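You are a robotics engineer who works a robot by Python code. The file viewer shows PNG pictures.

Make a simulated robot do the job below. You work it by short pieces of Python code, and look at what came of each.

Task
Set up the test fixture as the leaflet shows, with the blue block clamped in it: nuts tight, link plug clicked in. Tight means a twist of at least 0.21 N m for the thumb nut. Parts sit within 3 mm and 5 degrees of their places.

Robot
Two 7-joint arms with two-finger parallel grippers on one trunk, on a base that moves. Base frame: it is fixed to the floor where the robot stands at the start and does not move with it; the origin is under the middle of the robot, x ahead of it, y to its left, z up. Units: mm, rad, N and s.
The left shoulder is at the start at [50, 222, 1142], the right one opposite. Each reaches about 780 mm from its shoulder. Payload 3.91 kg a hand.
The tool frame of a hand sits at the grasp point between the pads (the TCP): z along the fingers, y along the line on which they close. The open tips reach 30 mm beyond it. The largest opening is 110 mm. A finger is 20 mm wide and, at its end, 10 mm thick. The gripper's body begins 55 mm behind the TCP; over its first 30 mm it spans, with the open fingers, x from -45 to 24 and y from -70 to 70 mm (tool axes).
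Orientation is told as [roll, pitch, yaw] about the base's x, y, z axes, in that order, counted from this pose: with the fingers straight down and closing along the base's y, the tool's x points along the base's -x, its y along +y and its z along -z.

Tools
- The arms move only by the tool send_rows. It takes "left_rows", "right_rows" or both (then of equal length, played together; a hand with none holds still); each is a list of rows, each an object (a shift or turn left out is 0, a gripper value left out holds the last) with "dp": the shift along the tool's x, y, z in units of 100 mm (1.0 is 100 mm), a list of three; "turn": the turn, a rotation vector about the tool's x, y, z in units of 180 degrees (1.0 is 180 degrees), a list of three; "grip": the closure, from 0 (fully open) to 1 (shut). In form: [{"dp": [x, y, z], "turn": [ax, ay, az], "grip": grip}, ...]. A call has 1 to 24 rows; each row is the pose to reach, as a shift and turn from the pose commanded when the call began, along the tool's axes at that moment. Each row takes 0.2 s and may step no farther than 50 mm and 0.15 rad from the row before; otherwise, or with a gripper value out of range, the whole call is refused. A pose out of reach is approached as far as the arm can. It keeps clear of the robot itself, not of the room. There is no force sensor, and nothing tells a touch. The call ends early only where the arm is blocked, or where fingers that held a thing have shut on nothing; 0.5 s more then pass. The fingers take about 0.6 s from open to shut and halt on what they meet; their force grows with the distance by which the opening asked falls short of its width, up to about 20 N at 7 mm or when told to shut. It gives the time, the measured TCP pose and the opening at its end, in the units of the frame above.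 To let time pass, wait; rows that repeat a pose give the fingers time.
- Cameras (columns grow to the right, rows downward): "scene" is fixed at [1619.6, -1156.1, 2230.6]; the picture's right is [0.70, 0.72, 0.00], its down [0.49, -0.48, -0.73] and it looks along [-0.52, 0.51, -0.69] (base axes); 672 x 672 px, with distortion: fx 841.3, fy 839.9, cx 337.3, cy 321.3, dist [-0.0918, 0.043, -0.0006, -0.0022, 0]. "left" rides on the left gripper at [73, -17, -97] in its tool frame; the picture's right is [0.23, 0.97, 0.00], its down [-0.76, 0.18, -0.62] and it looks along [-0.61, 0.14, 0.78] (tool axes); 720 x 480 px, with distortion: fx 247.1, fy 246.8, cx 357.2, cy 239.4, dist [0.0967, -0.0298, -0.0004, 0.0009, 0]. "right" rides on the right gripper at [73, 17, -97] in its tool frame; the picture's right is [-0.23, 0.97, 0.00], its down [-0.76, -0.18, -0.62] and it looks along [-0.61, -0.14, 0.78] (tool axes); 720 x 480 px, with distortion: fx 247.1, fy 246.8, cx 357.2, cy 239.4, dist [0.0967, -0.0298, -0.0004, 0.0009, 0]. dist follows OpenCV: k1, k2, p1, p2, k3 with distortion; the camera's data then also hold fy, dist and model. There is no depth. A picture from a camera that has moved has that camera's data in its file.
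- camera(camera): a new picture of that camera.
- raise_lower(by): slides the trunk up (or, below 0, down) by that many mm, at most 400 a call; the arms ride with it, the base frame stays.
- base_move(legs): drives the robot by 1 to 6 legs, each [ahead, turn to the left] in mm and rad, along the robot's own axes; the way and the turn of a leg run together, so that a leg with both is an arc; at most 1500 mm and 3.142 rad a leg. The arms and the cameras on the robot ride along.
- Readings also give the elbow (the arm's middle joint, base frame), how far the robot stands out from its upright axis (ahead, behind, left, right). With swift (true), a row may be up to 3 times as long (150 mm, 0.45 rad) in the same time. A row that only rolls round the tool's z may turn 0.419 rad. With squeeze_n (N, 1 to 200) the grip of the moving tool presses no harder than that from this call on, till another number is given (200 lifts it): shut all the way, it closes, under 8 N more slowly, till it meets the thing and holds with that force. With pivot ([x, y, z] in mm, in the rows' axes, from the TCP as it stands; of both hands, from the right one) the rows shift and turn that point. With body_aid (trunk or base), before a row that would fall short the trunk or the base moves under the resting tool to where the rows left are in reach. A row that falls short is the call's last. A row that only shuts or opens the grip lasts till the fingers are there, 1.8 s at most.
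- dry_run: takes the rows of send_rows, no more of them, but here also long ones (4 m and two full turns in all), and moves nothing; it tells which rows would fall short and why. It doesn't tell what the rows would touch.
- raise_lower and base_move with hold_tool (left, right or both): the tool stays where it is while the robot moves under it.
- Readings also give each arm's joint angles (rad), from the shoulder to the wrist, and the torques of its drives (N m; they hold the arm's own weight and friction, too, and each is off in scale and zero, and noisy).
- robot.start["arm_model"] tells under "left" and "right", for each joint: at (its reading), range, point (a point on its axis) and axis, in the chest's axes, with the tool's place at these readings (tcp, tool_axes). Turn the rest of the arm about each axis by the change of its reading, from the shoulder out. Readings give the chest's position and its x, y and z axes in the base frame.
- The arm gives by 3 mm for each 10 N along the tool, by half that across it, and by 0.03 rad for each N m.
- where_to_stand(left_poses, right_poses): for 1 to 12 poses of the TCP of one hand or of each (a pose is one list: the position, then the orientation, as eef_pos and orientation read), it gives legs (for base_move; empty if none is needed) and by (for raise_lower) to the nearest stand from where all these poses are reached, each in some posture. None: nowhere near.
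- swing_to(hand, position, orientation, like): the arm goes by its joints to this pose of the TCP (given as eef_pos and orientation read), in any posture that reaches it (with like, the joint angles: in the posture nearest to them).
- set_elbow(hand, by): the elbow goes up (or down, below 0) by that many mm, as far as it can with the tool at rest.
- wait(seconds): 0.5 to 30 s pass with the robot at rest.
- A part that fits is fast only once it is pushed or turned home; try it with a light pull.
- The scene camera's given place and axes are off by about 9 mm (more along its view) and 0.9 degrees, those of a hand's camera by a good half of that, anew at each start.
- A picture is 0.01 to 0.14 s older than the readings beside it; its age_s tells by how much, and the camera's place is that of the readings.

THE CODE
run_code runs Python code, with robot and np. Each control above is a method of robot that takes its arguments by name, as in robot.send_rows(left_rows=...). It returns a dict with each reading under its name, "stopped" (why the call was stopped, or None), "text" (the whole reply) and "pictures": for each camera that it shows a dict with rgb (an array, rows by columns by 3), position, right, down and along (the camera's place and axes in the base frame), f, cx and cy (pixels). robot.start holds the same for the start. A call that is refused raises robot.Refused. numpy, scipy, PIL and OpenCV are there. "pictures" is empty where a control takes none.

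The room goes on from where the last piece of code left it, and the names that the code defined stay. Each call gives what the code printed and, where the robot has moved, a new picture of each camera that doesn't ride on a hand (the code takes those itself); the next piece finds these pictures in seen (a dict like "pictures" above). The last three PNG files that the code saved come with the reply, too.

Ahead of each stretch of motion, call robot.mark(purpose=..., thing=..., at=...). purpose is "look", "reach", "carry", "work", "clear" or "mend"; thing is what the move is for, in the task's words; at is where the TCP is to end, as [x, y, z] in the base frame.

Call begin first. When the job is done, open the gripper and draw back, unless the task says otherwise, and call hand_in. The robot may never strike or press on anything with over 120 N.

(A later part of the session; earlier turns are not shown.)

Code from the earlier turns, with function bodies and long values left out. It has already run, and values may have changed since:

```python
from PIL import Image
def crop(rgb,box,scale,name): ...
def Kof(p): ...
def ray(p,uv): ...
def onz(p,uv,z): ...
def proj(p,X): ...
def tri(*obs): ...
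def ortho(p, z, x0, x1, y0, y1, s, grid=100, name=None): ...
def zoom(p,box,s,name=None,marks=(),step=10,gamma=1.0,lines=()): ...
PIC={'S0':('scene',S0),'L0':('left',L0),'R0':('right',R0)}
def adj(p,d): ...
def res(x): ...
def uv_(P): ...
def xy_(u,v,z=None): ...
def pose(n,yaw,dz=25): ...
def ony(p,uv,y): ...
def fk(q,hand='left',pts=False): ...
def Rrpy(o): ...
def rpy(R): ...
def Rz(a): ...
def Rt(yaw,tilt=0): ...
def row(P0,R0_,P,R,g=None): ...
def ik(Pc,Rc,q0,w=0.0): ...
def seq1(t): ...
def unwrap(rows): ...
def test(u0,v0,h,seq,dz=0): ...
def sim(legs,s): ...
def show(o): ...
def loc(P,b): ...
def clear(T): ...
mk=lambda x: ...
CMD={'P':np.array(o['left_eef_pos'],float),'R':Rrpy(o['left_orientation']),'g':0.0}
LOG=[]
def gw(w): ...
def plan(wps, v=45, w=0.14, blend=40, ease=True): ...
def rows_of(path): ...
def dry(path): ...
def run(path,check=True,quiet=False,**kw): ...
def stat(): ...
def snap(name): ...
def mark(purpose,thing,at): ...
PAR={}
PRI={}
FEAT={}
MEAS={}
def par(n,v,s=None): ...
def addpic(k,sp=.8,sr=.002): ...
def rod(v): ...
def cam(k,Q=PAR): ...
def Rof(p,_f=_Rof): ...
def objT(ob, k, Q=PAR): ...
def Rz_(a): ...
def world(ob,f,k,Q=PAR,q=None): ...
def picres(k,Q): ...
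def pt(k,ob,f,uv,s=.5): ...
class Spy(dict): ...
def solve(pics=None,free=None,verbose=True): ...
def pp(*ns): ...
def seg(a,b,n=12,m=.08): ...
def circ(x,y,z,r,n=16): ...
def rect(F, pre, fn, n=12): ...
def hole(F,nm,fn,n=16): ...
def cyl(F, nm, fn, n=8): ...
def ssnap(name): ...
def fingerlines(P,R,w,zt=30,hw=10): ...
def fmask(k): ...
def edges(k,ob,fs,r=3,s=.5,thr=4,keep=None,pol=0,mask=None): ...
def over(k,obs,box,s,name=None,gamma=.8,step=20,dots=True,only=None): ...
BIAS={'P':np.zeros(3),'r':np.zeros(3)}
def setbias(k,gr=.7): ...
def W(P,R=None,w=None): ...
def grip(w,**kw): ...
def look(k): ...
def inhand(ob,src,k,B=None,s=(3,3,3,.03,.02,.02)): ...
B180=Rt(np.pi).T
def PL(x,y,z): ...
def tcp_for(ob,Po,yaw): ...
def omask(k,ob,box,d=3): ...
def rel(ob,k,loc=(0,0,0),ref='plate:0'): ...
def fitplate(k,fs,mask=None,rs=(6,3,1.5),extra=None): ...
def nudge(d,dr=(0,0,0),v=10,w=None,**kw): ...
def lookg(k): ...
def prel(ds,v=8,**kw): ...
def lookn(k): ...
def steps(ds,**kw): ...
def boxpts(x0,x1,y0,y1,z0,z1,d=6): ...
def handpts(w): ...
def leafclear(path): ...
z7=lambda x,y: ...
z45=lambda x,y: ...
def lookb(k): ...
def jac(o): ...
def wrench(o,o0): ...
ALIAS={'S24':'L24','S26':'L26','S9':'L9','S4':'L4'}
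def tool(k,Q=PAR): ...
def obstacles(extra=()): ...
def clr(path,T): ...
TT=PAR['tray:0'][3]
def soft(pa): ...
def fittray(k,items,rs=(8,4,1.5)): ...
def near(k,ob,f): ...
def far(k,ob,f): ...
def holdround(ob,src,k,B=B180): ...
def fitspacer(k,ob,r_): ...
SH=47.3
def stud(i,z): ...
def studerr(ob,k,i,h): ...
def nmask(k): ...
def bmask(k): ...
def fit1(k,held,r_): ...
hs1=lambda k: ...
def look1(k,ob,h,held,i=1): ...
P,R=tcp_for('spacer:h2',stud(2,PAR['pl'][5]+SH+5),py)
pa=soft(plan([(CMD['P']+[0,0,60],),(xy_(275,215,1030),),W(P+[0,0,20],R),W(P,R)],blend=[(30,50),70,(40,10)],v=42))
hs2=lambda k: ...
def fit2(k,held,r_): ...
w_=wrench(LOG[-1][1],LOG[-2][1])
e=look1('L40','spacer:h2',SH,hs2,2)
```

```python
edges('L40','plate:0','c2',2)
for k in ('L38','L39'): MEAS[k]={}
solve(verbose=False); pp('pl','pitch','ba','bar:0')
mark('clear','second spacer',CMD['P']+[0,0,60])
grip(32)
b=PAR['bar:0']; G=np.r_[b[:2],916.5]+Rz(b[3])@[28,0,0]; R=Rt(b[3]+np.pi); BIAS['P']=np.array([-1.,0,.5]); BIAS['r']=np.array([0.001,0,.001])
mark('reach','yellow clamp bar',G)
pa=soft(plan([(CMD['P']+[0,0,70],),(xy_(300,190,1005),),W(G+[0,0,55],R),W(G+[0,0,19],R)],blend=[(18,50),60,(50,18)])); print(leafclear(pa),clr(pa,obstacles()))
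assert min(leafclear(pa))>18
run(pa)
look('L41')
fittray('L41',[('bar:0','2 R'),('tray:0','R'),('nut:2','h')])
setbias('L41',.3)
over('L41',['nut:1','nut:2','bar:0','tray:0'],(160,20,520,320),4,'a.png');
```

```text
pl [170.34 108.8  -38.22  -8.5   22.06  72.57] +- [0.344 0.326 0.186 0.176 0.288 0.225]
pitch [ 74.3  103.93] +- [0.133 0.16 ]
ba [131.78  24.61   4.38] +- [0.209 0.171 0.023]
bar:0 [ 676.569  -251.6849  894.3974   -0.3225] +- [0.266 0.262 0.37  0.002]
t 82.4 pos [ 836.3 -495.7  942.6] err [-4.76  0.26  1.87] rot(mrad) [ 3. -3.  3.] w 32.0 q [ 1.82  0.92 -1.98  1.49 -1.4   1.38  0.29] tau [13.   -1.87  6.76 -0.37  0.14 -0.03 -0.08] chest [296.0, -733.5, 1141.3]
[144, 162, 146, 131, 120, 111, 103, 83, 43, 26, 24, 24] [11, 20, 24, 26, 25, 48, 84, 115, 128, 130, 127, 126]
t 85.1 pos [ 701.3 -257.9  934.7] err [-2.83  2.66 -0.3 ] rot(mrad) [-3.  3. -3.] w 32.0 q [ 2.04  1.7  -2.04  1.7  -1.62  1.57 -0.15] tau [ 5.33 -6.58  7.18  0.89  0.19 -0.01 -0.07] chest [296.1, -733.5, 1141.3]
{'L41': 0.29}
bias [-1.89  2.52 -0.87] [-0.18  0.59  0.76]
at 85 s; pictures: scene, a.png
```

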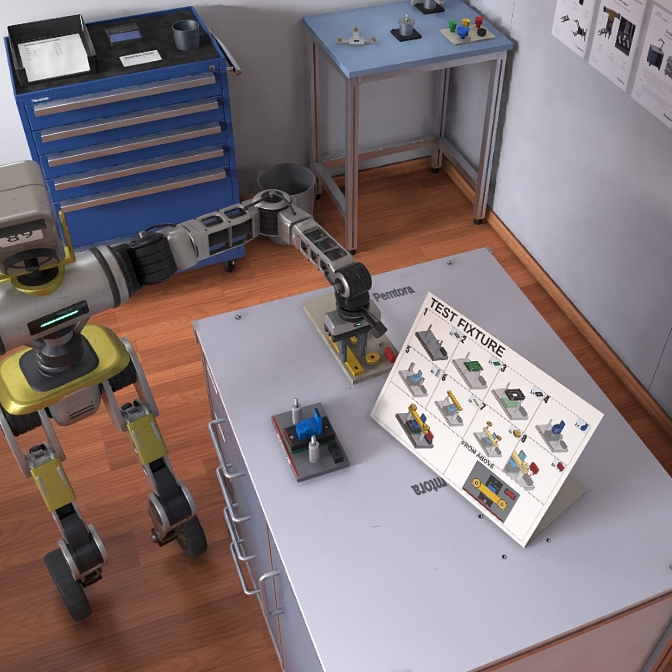

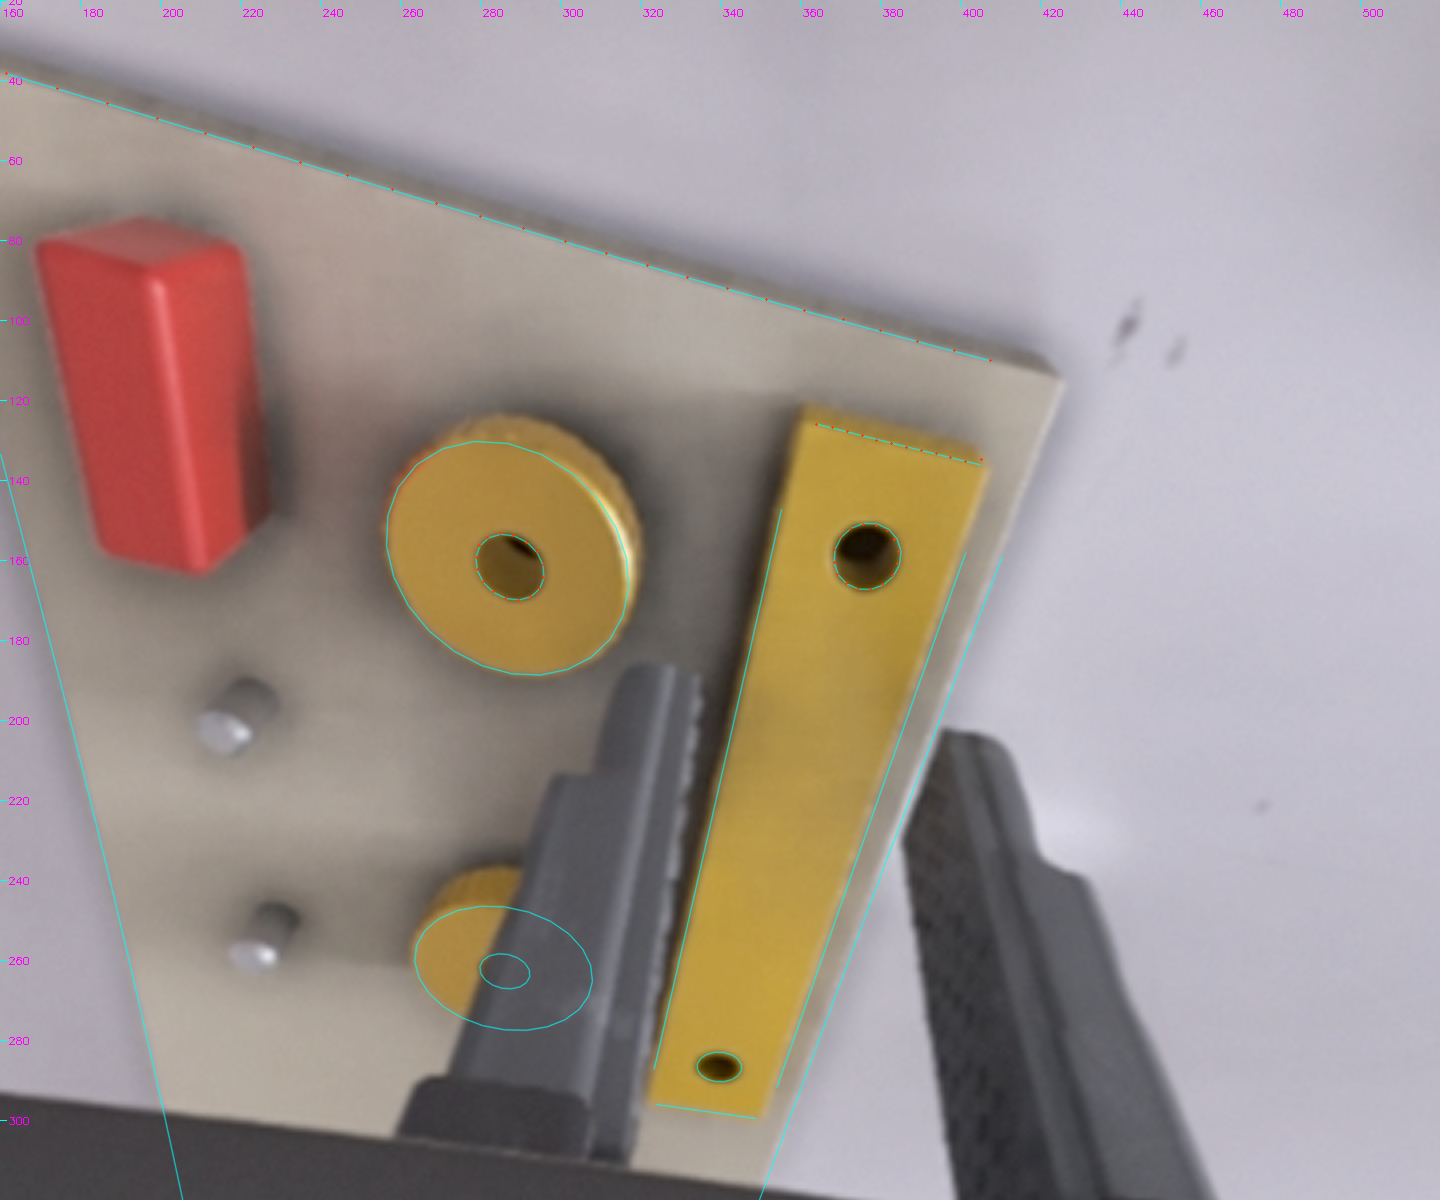

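```python
edges('L41','bar:0','1 L',2)
BIAS['P']=np.array([-1.9,1.5,0])
pa=soft(plan([W(G)],v=10)); run(pa)
look('L42')
fittray('L42',[('bar:0','2 R 1'),('tray:0','R'),('nut:2','h')])
e=Rz(b[3]).T@(tool('L42')[0]-b[:3]); print(e)
assert abs(e[1])<1.5 and e[2]<23.6
grip(0)
look('L43')
fittray('L43',[('tray:0','R'),('nut:2','h')])
inhand('bar:h','bar:0','L42',B180,s=(1.5,.5,.4,.02,.003,.006)); PAR['bar:h'][1]=0; PRI['bar:h'][0][1]=0
for r_ in (4,1.5): edges('L43','bar:h','1 2 R',r_); solve(['L43'],['bar:h'])
pp('bar:h')
over('L43',['nut:2','bar:h','tray:0'],(220,100,460,330),5.5,'a.png');
```

```text
t 86.0 pos [ 704.6 -260.9  916.8] err [-0.43  1.16  0.3 ] rot(mrad) [-4.  1. -3.] w 32.0 q [ 2.    1.68 -2.07  1.7  -1.62  1.5  -0.14] tau [ 5.43 -5.69  7.13  0.96  0.24  0.   -0.02] chest [296.0, -733.5, 1141.3]
{'L42': 0.45}
[29.34 -0.4  21.1 ]
t 86.6 pos [ 704.6 -261.1  916.8] err [-0.43  0.96  0.3 ] rot(mrad) [-5.  1. -4.] w 23.3 q [ 2.    1.68 -2.07  1.7  -1.62  1.5  -0.14] tau [ 5.03 -6.14  6.95  0.66  0.22  0.06 -0.06] chest [296.1, -733.5, 1141.3]
{'L43': 0.22}
{'L43': 0.26}
{'L43': 0.26}
bar:h [-29.5026  -0.0687 -20.944   -0.0051  -0.0001  -0.0004] +- [0.176 0.338 0.353 0.006 0.003 0.006]
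at 87 s; pictures: scene, a.png
```

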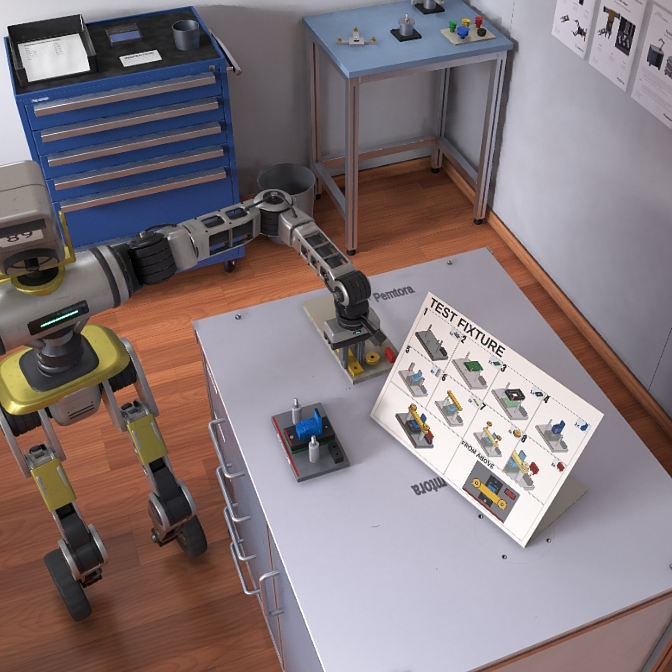

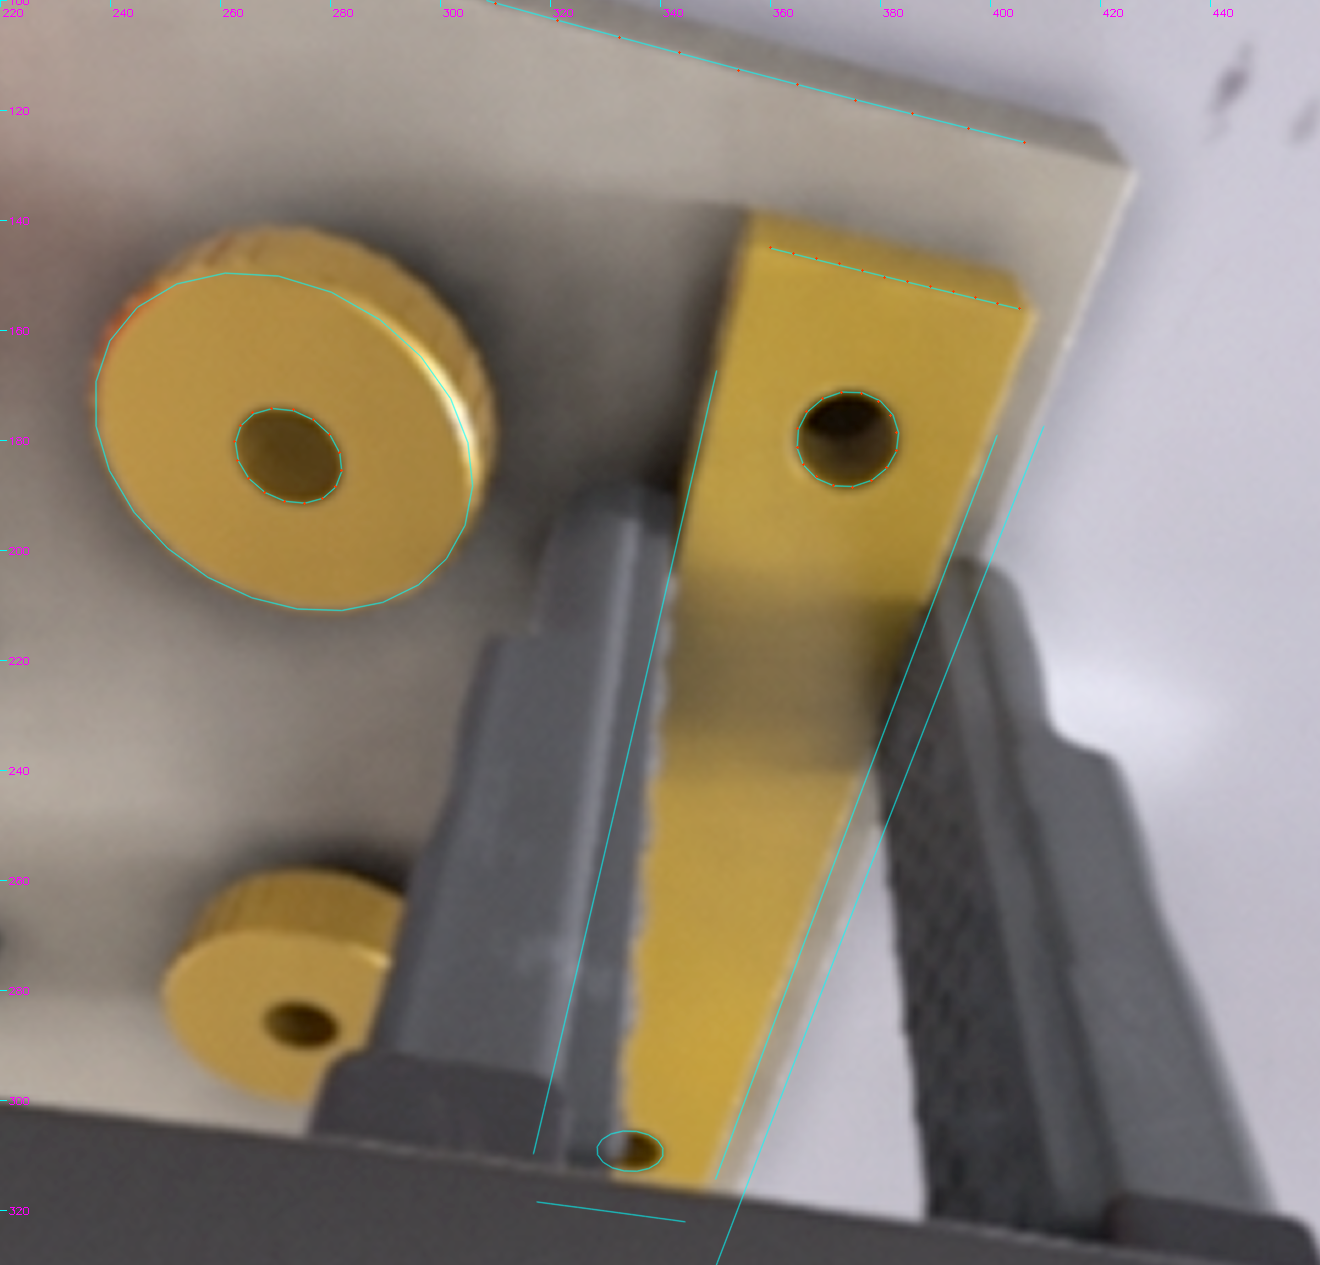

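```python
_fm=fmask; NOMASK={'on':False}
def fmask(k,_f=_fm): return np.zeros(PIC[k][1]['rgb'].shape[:2],np.uint8) if NOMASK['on'] else _f(k)
def fitbar(k,ob,r_):
    edges(k,ob,'2 R',r_); NOMASK['on']=True
    try: edges(k,ob,'1',min(r_,2),keep=lambda x,y:x>336); edges(k,ob,'F',min(r_,2),keep=lambda x,y:y<198 or 245<y<312,s=1)
    finally: NOMASK['on']=False
fitbar('L43','bar:h',1.5); solve(['L43'],['bar:h']); pp('bar:h')
BIAS['P']=np.array([-2.,.5,0]); BIAS['r']=np.array([0.002,-.001,.001]); py=PAR['plate:0'][3]
P,R=tcp_for('bar:h',PL(0,PAR['pl'][3],PAR['pl'][5]+10+7),py)
mark('carry','yellow clamp bar',P-[0,0,32])
pa=soft(plan([(CMD['P']+[0,0,50],),(xy_(300,170,1012),),W(P+[0,0,24],R),W(P,R)],blend=[(25,40),60,(40,12)],v=40)); print(leafclear(pa))
T_=obstacles(); BP=(boxpts(-66,66,-12.3,12.3,-10,0,3)+PAR['bar:h'][:3])@B180.T; cl=[int(T_.query(BP@R_.T+P_)[0].min()) for P_,R_,g in pa]; print(cl)
assert min(leafclear(pa))>18 and min(cl[:-3])>14
run(pa)
look('L44'); ssnap('S44'); ALIAS['S44']='L44'
over('L44',['bar:h','plate:0','nest:2'],(250,30,490,330),4.5,'a.png');
a=zoom(cam('S44'),(275,385,335,455),11); b_=over('S44',['bar:h'],(275,385,335,455),11)
Image.fromarray(np.hstack([a,b_])).save('b.png')
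```

```text
{'L43': 0.3}
bar:h [-29.5449   0.2177 -21.0038  -0.0104   0.0003   0.0006] +- [0.172 0.125 0.297 0.002 0.003 0.004]
[23, 40, 73, 108, 122, 130, 136, 146, 156, 161, 156, 155]
[142, 133, 114, 88, 56, 31, 27, 26, 28, 19, 9, 6]
t 89.4 pos [ 821.5 -485.9  994.5] err [-0.49  2.24 -1.64] rot(mrad) [ 5. -0.  4.] w 23.2 q [ 1.93  0.98 -1.93  1.57 -1.38  1.51  0.32] tau [12.52 -3.24  7.18 -0.94  0.26  0.07 -0.09] chest [296.1, -733.5, 1140.8]
at 89 s; pictures: scene, a.png, b.png
```

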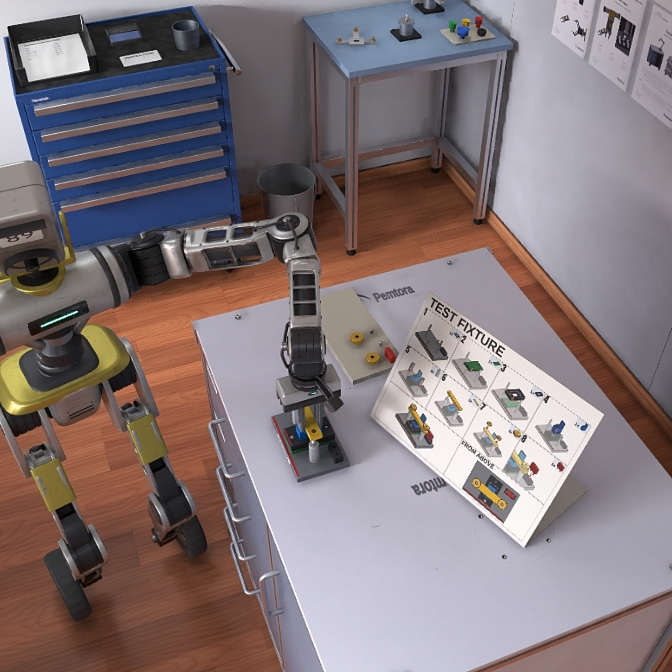

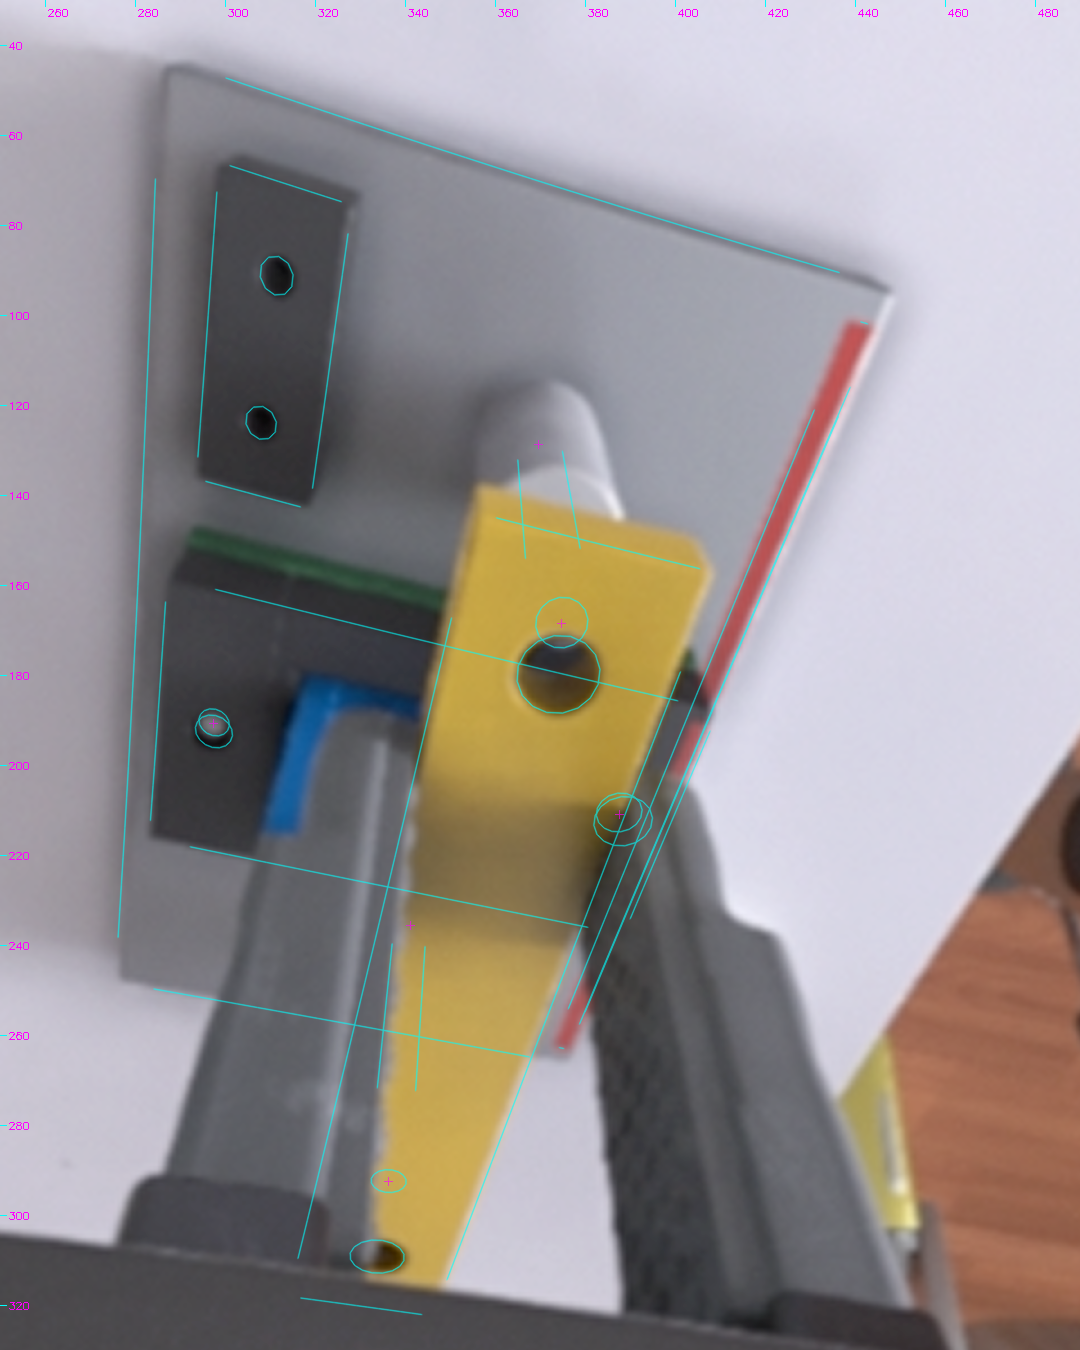

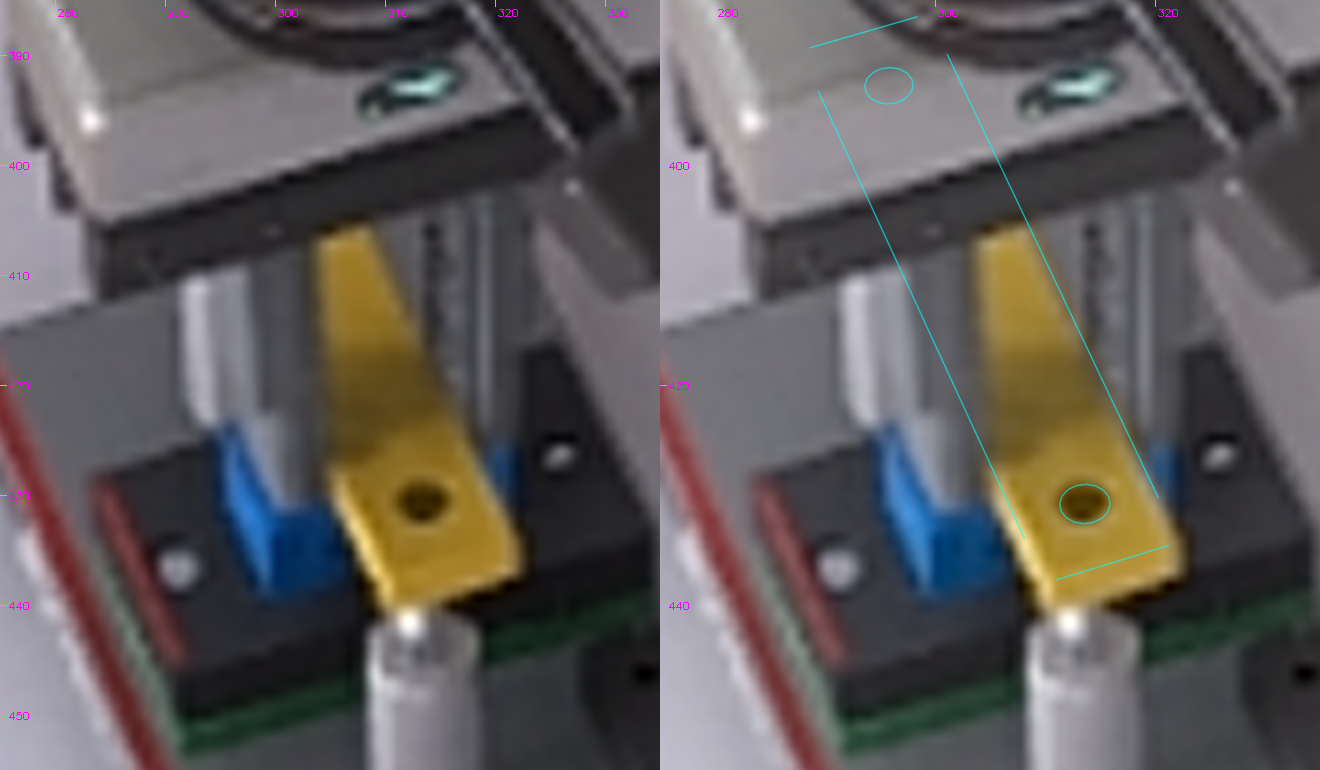

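```python
def fitb(k):
    for r_ in (4,2,1.5):
        m=omask(k,'bar:h',(-66,66,-12.3,12.3,-10,0)); edges(k,'plate:0','rB rR sB sL h1 h2 L',r_,mask=m|nmask(k)); edges(k,'plate:0','cs',2,mask=m,s=1); edges(k,'nest:2','L B',r_,mask=m|bmask(k))
        NOMASK['on']=True
        try: edges(k,'plate:0','rL',r_,s=.7)
        finally: NOMASK['on']=False
        solve([k],['d'+k],verbose=r_<2)
    h=PAR['pitch'][1]/2; E=[rel('bar:h',k,(s*h,0,-10))[0]-[s*h,PAR['pl'][3],0] for s in (-1,1)]; print(E,rel('bar:h',k)[1]); return E
fitbar('L44','bar:h',1.5)
for k in ('L43','L44'): MEAS[k].pop(('bar:h','F'),None)
solve(['L43','L44'],['bar:h'],verbose=False); pp('bar:h')
E=fitb('L44')
def barfix(E): 
    a=-(E[1][1]-E[0][1])/104; return -(E[0][0]+E[1][0])/2,-(E[1][1]+a*22.5),a
dx,dy,a=barfix(E); Rp=objT('plate:0',None)[1]; dz=-(min(E[0][2],E[1][2])-75)
run([(CMD['P']+Rp@[dx*.85,dy*.85,dz*f],Rz(a)@CMD['R'],1.) for f in (.5,.85,1)])
look('L45'); E=fitb('L45')
```

```text
bar:h [-29.4221   0.1398 -20.8017  -0.0091   0.0001  -0.0006] +- [0.159 0.105 0.269 0.002 0.003 0.003]
{'L44': 0.46}
[array([ 0.89,  0.69, 79.25]), array([ 0.88,  1.36, 79.32])] [ 0.82 -0.67  6.5 ]
t 90.1 pos [ 820.  -487.9  993.4] err [-0.9   0.9   1.52] rot(mrad) [ 4. -1.  2.] w 23.2 q [ 1.92  0.98 -1.93  1.58 -1.38  1.51  0.32] tau [12.54 -2.7   7.27 -0.72  0.26  0.16 -0.09] chest [296.1, -733.5, 1140.8]
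{'L45': 0.49}
[array([ 0.55, -0.04, 76.19]), array([ 0.55, -0.33, 76.39])] [ 1.88 -1.93 -2.8 ]
at 90 s; pictures: scene
```

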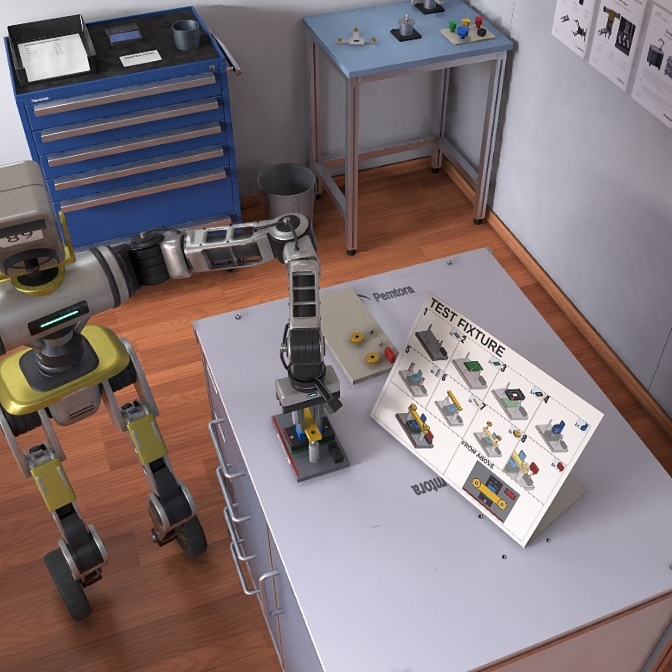

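```python
steps([[-.45,.2,z] for z in (-1.5,-3.5,-5.5,-8.5)])
look('L46'); E=fitb('L46'); print(wrench(LOG[-1][1],LOG[-2][1]))
over('L46',['bar:h','plate:0'],(290,120,430,330),6,'a.png');
```

```text
t 91.4 pos [ 819.3 -488.7  982.7] err [-1.26 -0.26 -0.68] rot(mrad) [ 4. -1.  2.] w 23.2 q [ 1.91  0.98 -1.93  1.58 -1.39  1.49  0.32] tau [12.47 -3.25  7.27 -0.65  0.35  0.22 -0.19] chest [296.1, -733.5, 1140.8]
{'L46': 0.48}
[array([-0.22,  0.01, 67.29]), array([-0.22, -0.26, 67.41])] [ 1.79 -1.12 -2.6 ]
[-1.49  0.98 -0.13 -0.15 -0.39  0.1 ]
at 91 s; pictures: scene, a.png
```

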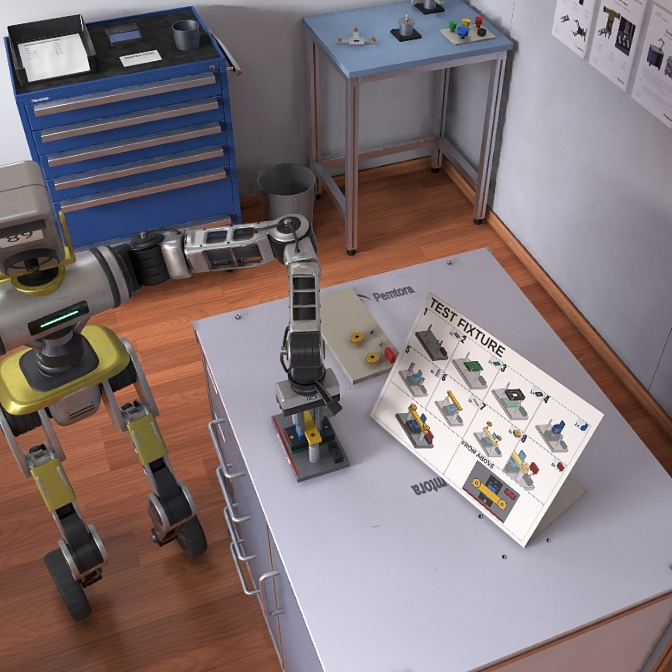

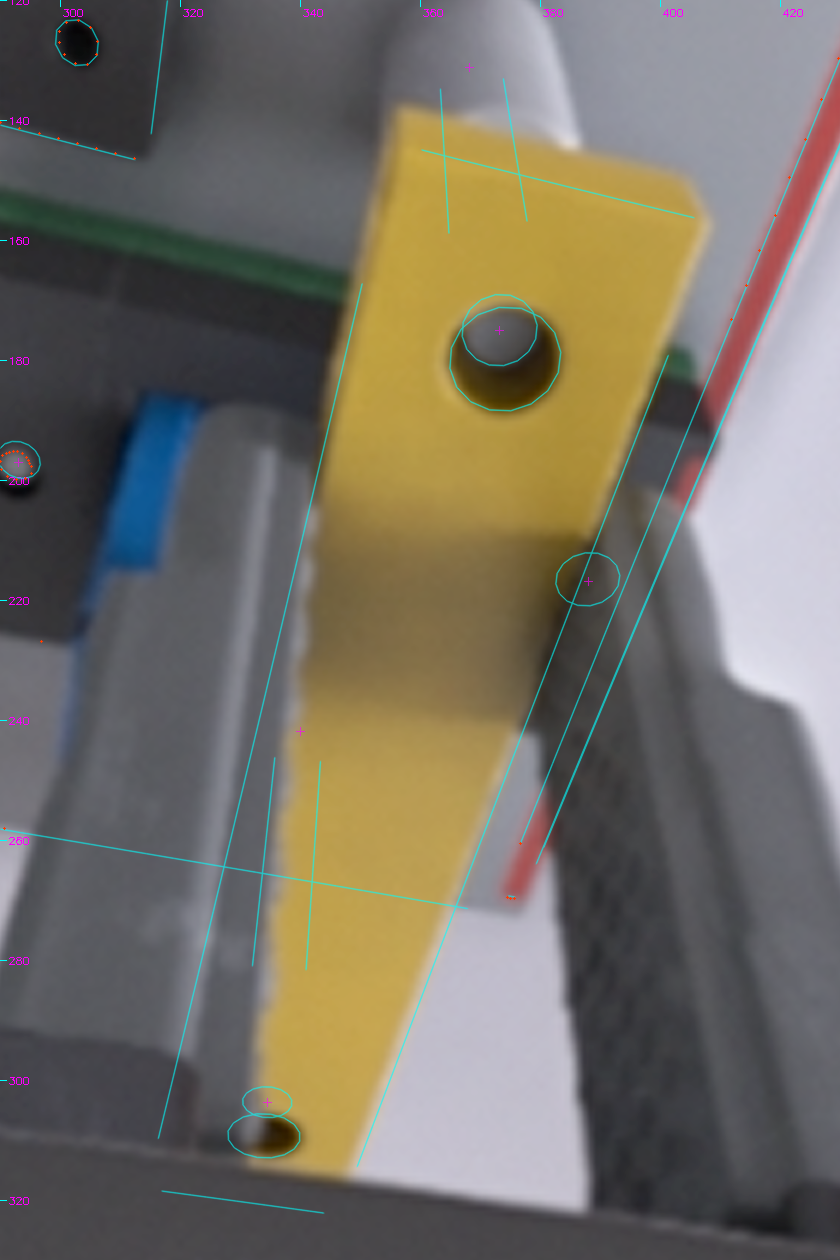

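```python
steps([[.15,.15,z] for z in (-4,-10,-15,-18,-20)])
look('L47'); E=fitb('L47'); print(wrench(LOG[-1][1],LOG[-2][1]))
over('L47',['bar:h','plate:0'],(290,120,430,330),6,'a.png');
```

```text
t 92.5 pos [ 820.  -487.3  965.7] err [-0.76  1.06  2.32] rot(mrad) [ 4. -1.  2.] w 23.2 q [ 1.88  0.98 -1.97  1.58 -1.4   1.44  0.32] tau [11.49 -2.76  6.48 -1.1   0.16  0.08 -0.09] chest [296.0, -733.5, 1141.8]
{'L47': 0.56}
[array([ 0.24,  0.24, 47.8 ]), array([ 0.23, -0.05, 47.92])] [ 1.15 -1.14 -2.86]
[-1.37 -0.91  2.8   0.11 -0.02 -0.1 ]
at 93 s; pictures: scene, a.png
```

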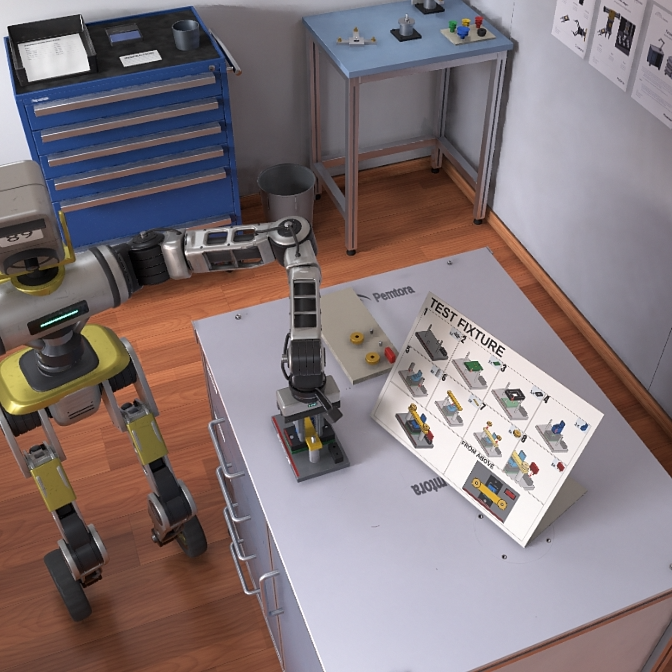

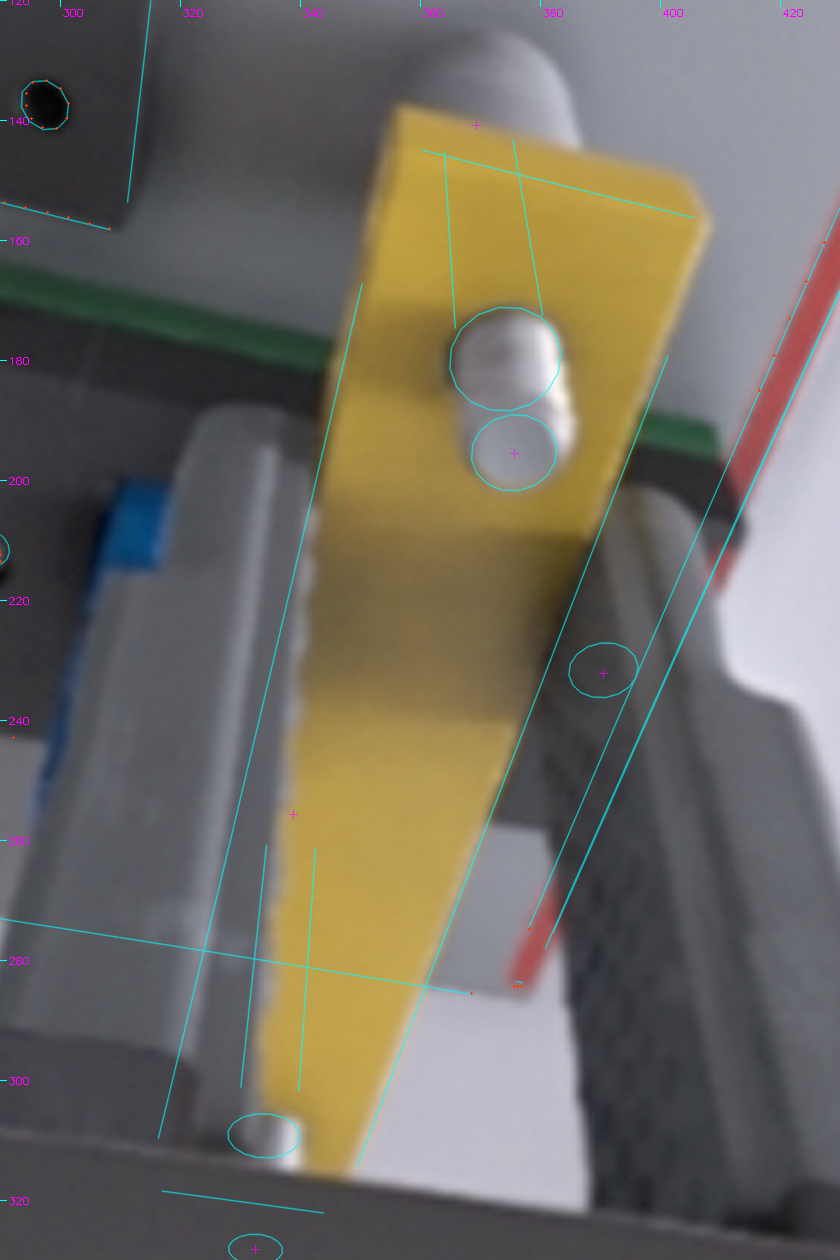

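```python
for k in ('L45','L46'): MEAS[k]={}
Pb_,Rb_=objT('bar:h','L47'); par('bar:1',np.r_[Pb_,np.arctan2(Rb_[1,0],Rb_[0,0])],[.5,.5,.5,.005])
mark('clear','yellow clamp bar',CMD['P']+[0,0,45])
grip(33)
s=PAR['nut:1']; G=np.r_[s[:2],919.]; YN=1.5*np.pi; R=Rt(TT+YN); BIAS['P']=np.array([-1.2,1,0]); BIAS['r']=np.array([-0.001,0.001,0])
mark('reach','first thumb nut',G)
EX=[(-66,66,-21,4,48,58)]
pa=soft(plan([(CMD['P']+[0,0,50],),W(G+[0,0,85],R,46),W(G+[0,0,22],R)],blend=[(14,40),(50,30)])); print(leafclear(pa),clr(pa,obstacles(EX)))
assert min(leafclear(pa))>18
run(pa)
look('L48')
fittray('L48',[('nut:1','h'),('tray:0','F'),('nut:2','h')])
setbias('L48',.3); pp('dL48')
over('L48',['nut:1','nut:2','tray:0'],(120,20,600,320),3,'a.png');
```

```text
t 93.1 pos [ 820.2 -487.6  963.4] err [-0.56  0.76  0.02] rot(mrad) [5. 1. 2.] w 33.3 q [ 1.88  0.98 -1.97  1.58 -1.4   1.44  0.32] tau [12.23 -2.31  7.03 -0.32  0.17  0.02 -0.09] chest [296.1, -733.5, 1141.8]
[150, 150, 140, 121, 104, 96, 70, 48, 48, 52, 76, 83, 87, 99, 101, 101, 101] [7, 26, 28, 27, 27, 42, 62, 80, 102, 126, 151, 177, 195, 211, 202, 198, 197]
t 96.8 pos [ 662.7 -203.1  941.3] err [-0.05  1.17  0.3 ] rot(mrad) [0. 5. 3.] w 45.2 q [ 2.15  1.86 -2.02  1.66 -1.72  1.7   1.24] tau [ 3.55 -7.02  7.54  1.37  0.18  0.04 -0.04] chest [297.6, -732.7, 1144.2]
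{'L48': 0.62}
bias [-0.68  1.69  1.15] [-0.65  3.18  1.85]
dL48 [-0.3823  0.7401  0.4329 -0.0007  0.0038  0.003 ] +- [0.128 0.2   0.268 0.002 0.001 0.001]
at 97 s; pictures: scene, a.png
```

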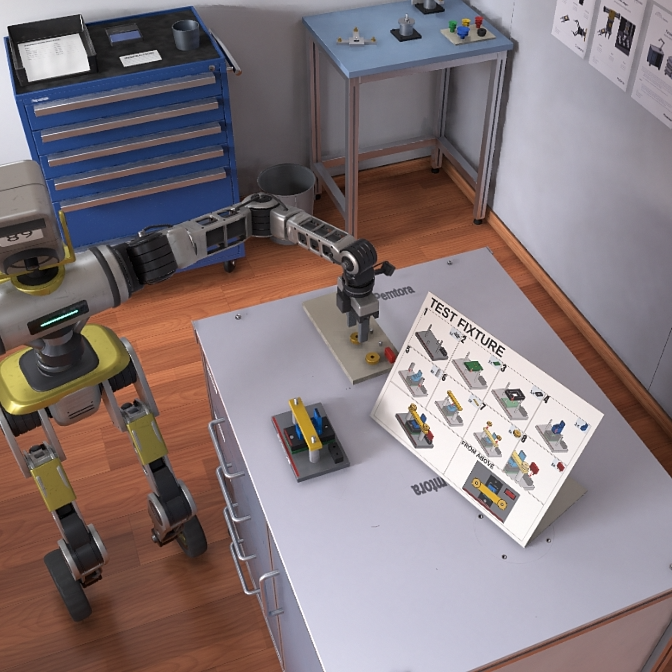

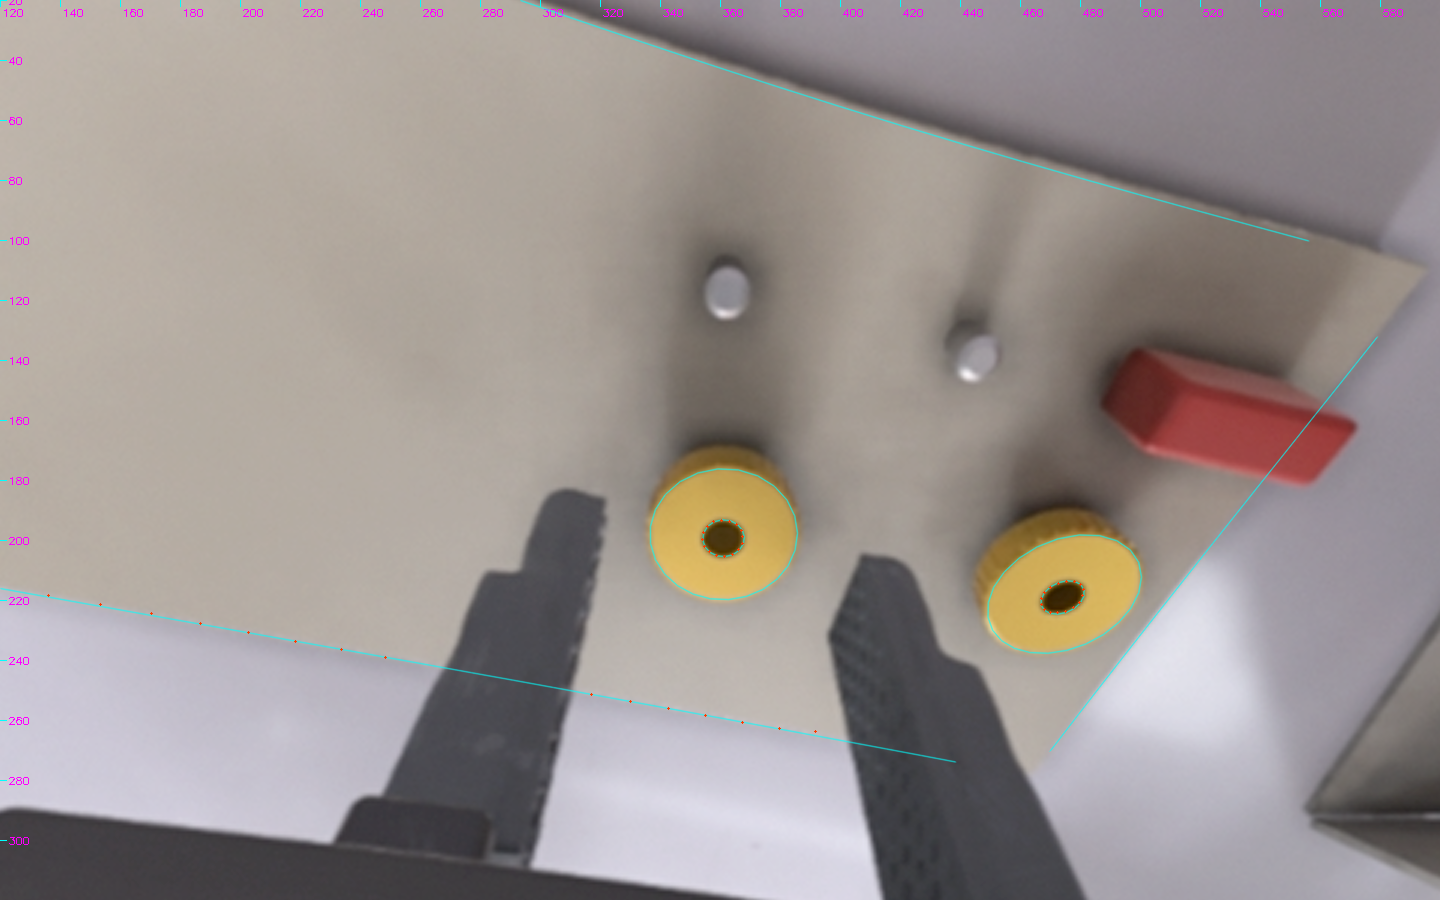

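```python
par('nuh',[12,15],[3,.3]); FEAT['nut']['bot']=lambda Q:circ(0,0,-Q['nuh'][0],Q['nuh'][1],32)
def fitnut(k,ob,r_):
    edges(k,ob,'h',r_); edges(k,ob,'o',r_,keep=far(k,ob,'o')); c=proj(cam(k),world(ob,'bot',k)); y0=c[:,1].min()+.25*np.ptp(c[:,1]); edges(k,ob,'bot',r_,keep=lambda x,y:y<y0)
for r_ in (3,1.5):
    fitnut('L48','nut:1',r_); fitnut('L48','nut:2',r_); fitnut('L43','nut:2',r_); fitnut('L41','nut:2',r_); edges('L48','tray:0','F R',r_); solve(verbose=False)
pp('nuh','nu','nut:1','nut:2','tr','tray:0','dL48','mleft')
s=PAR['nut:1']; G=np.r_[s[:2],s[2]+19]; setbias('L48',0); BIAS['P']*=.8
run(soft(plan([W(G,None,40)],v=10)))
look('L49'); fittray('L49',[('nut:1','h'),('tray:0','F R'),('nut:2','h')])
print(tool('L49')[0]-s[:3],rpy(tool('L49')[1])*1000)
```

```text
nuh [10.   14.85] +- [0.259 0.087]
nu [14.76  4.16] +- [0.047 0.017]
nut:1 [ 661.517  -203.2607  899.4769    0.    ] +- [0.246 0.226 0.336 0.   ]
nut:2 [ 730.4726 -223.1658  899.5462    0.    ] +- [0.248 0.237 0.319 0.   ]
tr [279.76 129.23] +- [0.406 0.309]
tray:0 [ 629.5053 -188.6264  884.547    -0.3236] +- [0.27  0.258 0.343 0.001]
dL48 [-0.4044  0.681   0.3655  0.0015  0.0024  0.0017] +- [0.275 0.336 0.304 0.002 0.001 0.001]
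mleft [-2.3395 -2.6494  8.5661 -0.0018  0.0001 -0.0053] +- [0.205 0.167 0.268 0.001 0.001 0.001]
bias [-0.7   1.63  1.09] [-0.65  3.18  1.85]
t 98.1 pos [ 661.5 -203.1  917.4] err [-0.58  1.47 -0.21] rot(mrad) [-4.  0.  2.] w 39.0 q [ 2.12  1.87 -2.07  1.66 -1.72  1.61  1.23] tau [ 3.29 -7.2   6.94  1.38  0.2   0.07 -0.14] chest [297.7, -732.7, 1144.2]
{'L49': 0.64}
[-0.55  1.46 18.83] [   -0.03    -4.31 -1888.19]
at 98 s; pictures: scene
```

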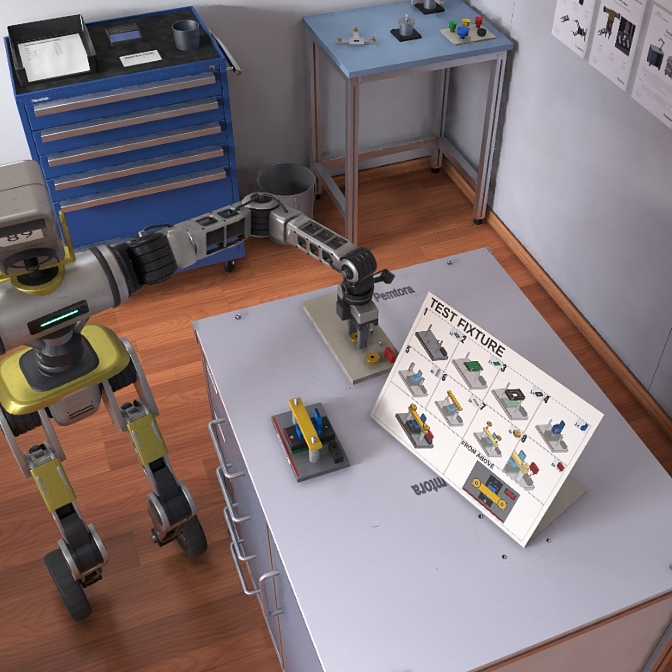

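```python
Pn=CMD['P']+[.5,-1.35,0]; run([(Pn,CMD['R'],CMD['g']),(Pn,CMD['R'],1.)])
look('L50'); fittray('L50',[('tray:0','F R'),('nut:2','h')]); print(tool('L50')[0]-s[:3])
B270=Rt(YN).T
def holdnut(ob,src,k):
    inhand(ob,src,k,B270,s=(.3,1.5,.4,1e-4,.006,.003)); PAR[ob][0]=0; PRI[ob][0][0]=0
    for r_ in (3,1.5): fitnut(k,ob,r_); solve([k],[ob])
    pp(ob)
holdnut('nut:h1','nut:1','L50')
over('L50',['nut:h1'],(290,150,440,290),7,'b.png');
assert np.abs(PAR['nut:h1'][:2]).max()<1.5
NH=15.4
BIAS['P']=np.array([-1.,0,0]); BIAS['r']=np.array([0.003,.002,0]); py=PAR['plate:0'][3]
P,R=tcp_for('nut:h1',stud(1,PAR['pl'][5]+NH+6),py)
mark('carry','first thumb nut',P-[0,0,12])
pa=soft(plan([(CMD['P']+[0,0,70],),W(P+[0,0,28],R),W(P,R)],blend=[(30,70),(45,14)],v=42)); print(leafclear(pa)); assert min(leafclear(pa))>18
run(pa)
look('L51'); ssnap('S51'); ALIAS['S51']='L51'
over('L51',['nut:h1','plate:0','nest:2','bar:1'],(280,60,600,300),4.5,'a.png');
```

```text
t 98.8 pos [ 661.6 -204.7  918. ] err [-0.98  1.22  0.39] rot(mrad) [-4.  0.  2.] w 29.1 q [ 2.12  1.86 -2.07  1.66 -1.71  1.61  1.24] tau [ 3.42 -7.9   6.89  1.11  0.28  0.07 -0.07] chest [297.6, -732.7, 1144.2]
{'L50': 0.58}
[-0.28 -0.41 19.13]
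{'L50': 0.48}
{'L50': 0.45}
nut:h1 [  0.0919   0.3821 -19.0637   0.       0.0016   0.0001] +- [0.097 0.197 0.308 0.    0.006 0.003]
[101, 98, 86, 86, 99, 96, 108, 130, 142, 137, 135]
t 101.3 pos [ 743.5 -456.6  998. ] err [-2.21 -0.24 -0.55] rot(mrad) [-4. -0. -1.] w 29.1 q [ 2.05  1.25 -1.98  1.91 -1.41  1.56  1.96] tau [ 9.27 -3.86  7.1  -0.39  0.17  0.05 -0.09] chest [297.7, -732.7, 1143.7]
at 101 s; pictures: scene, b.png, a.png
```

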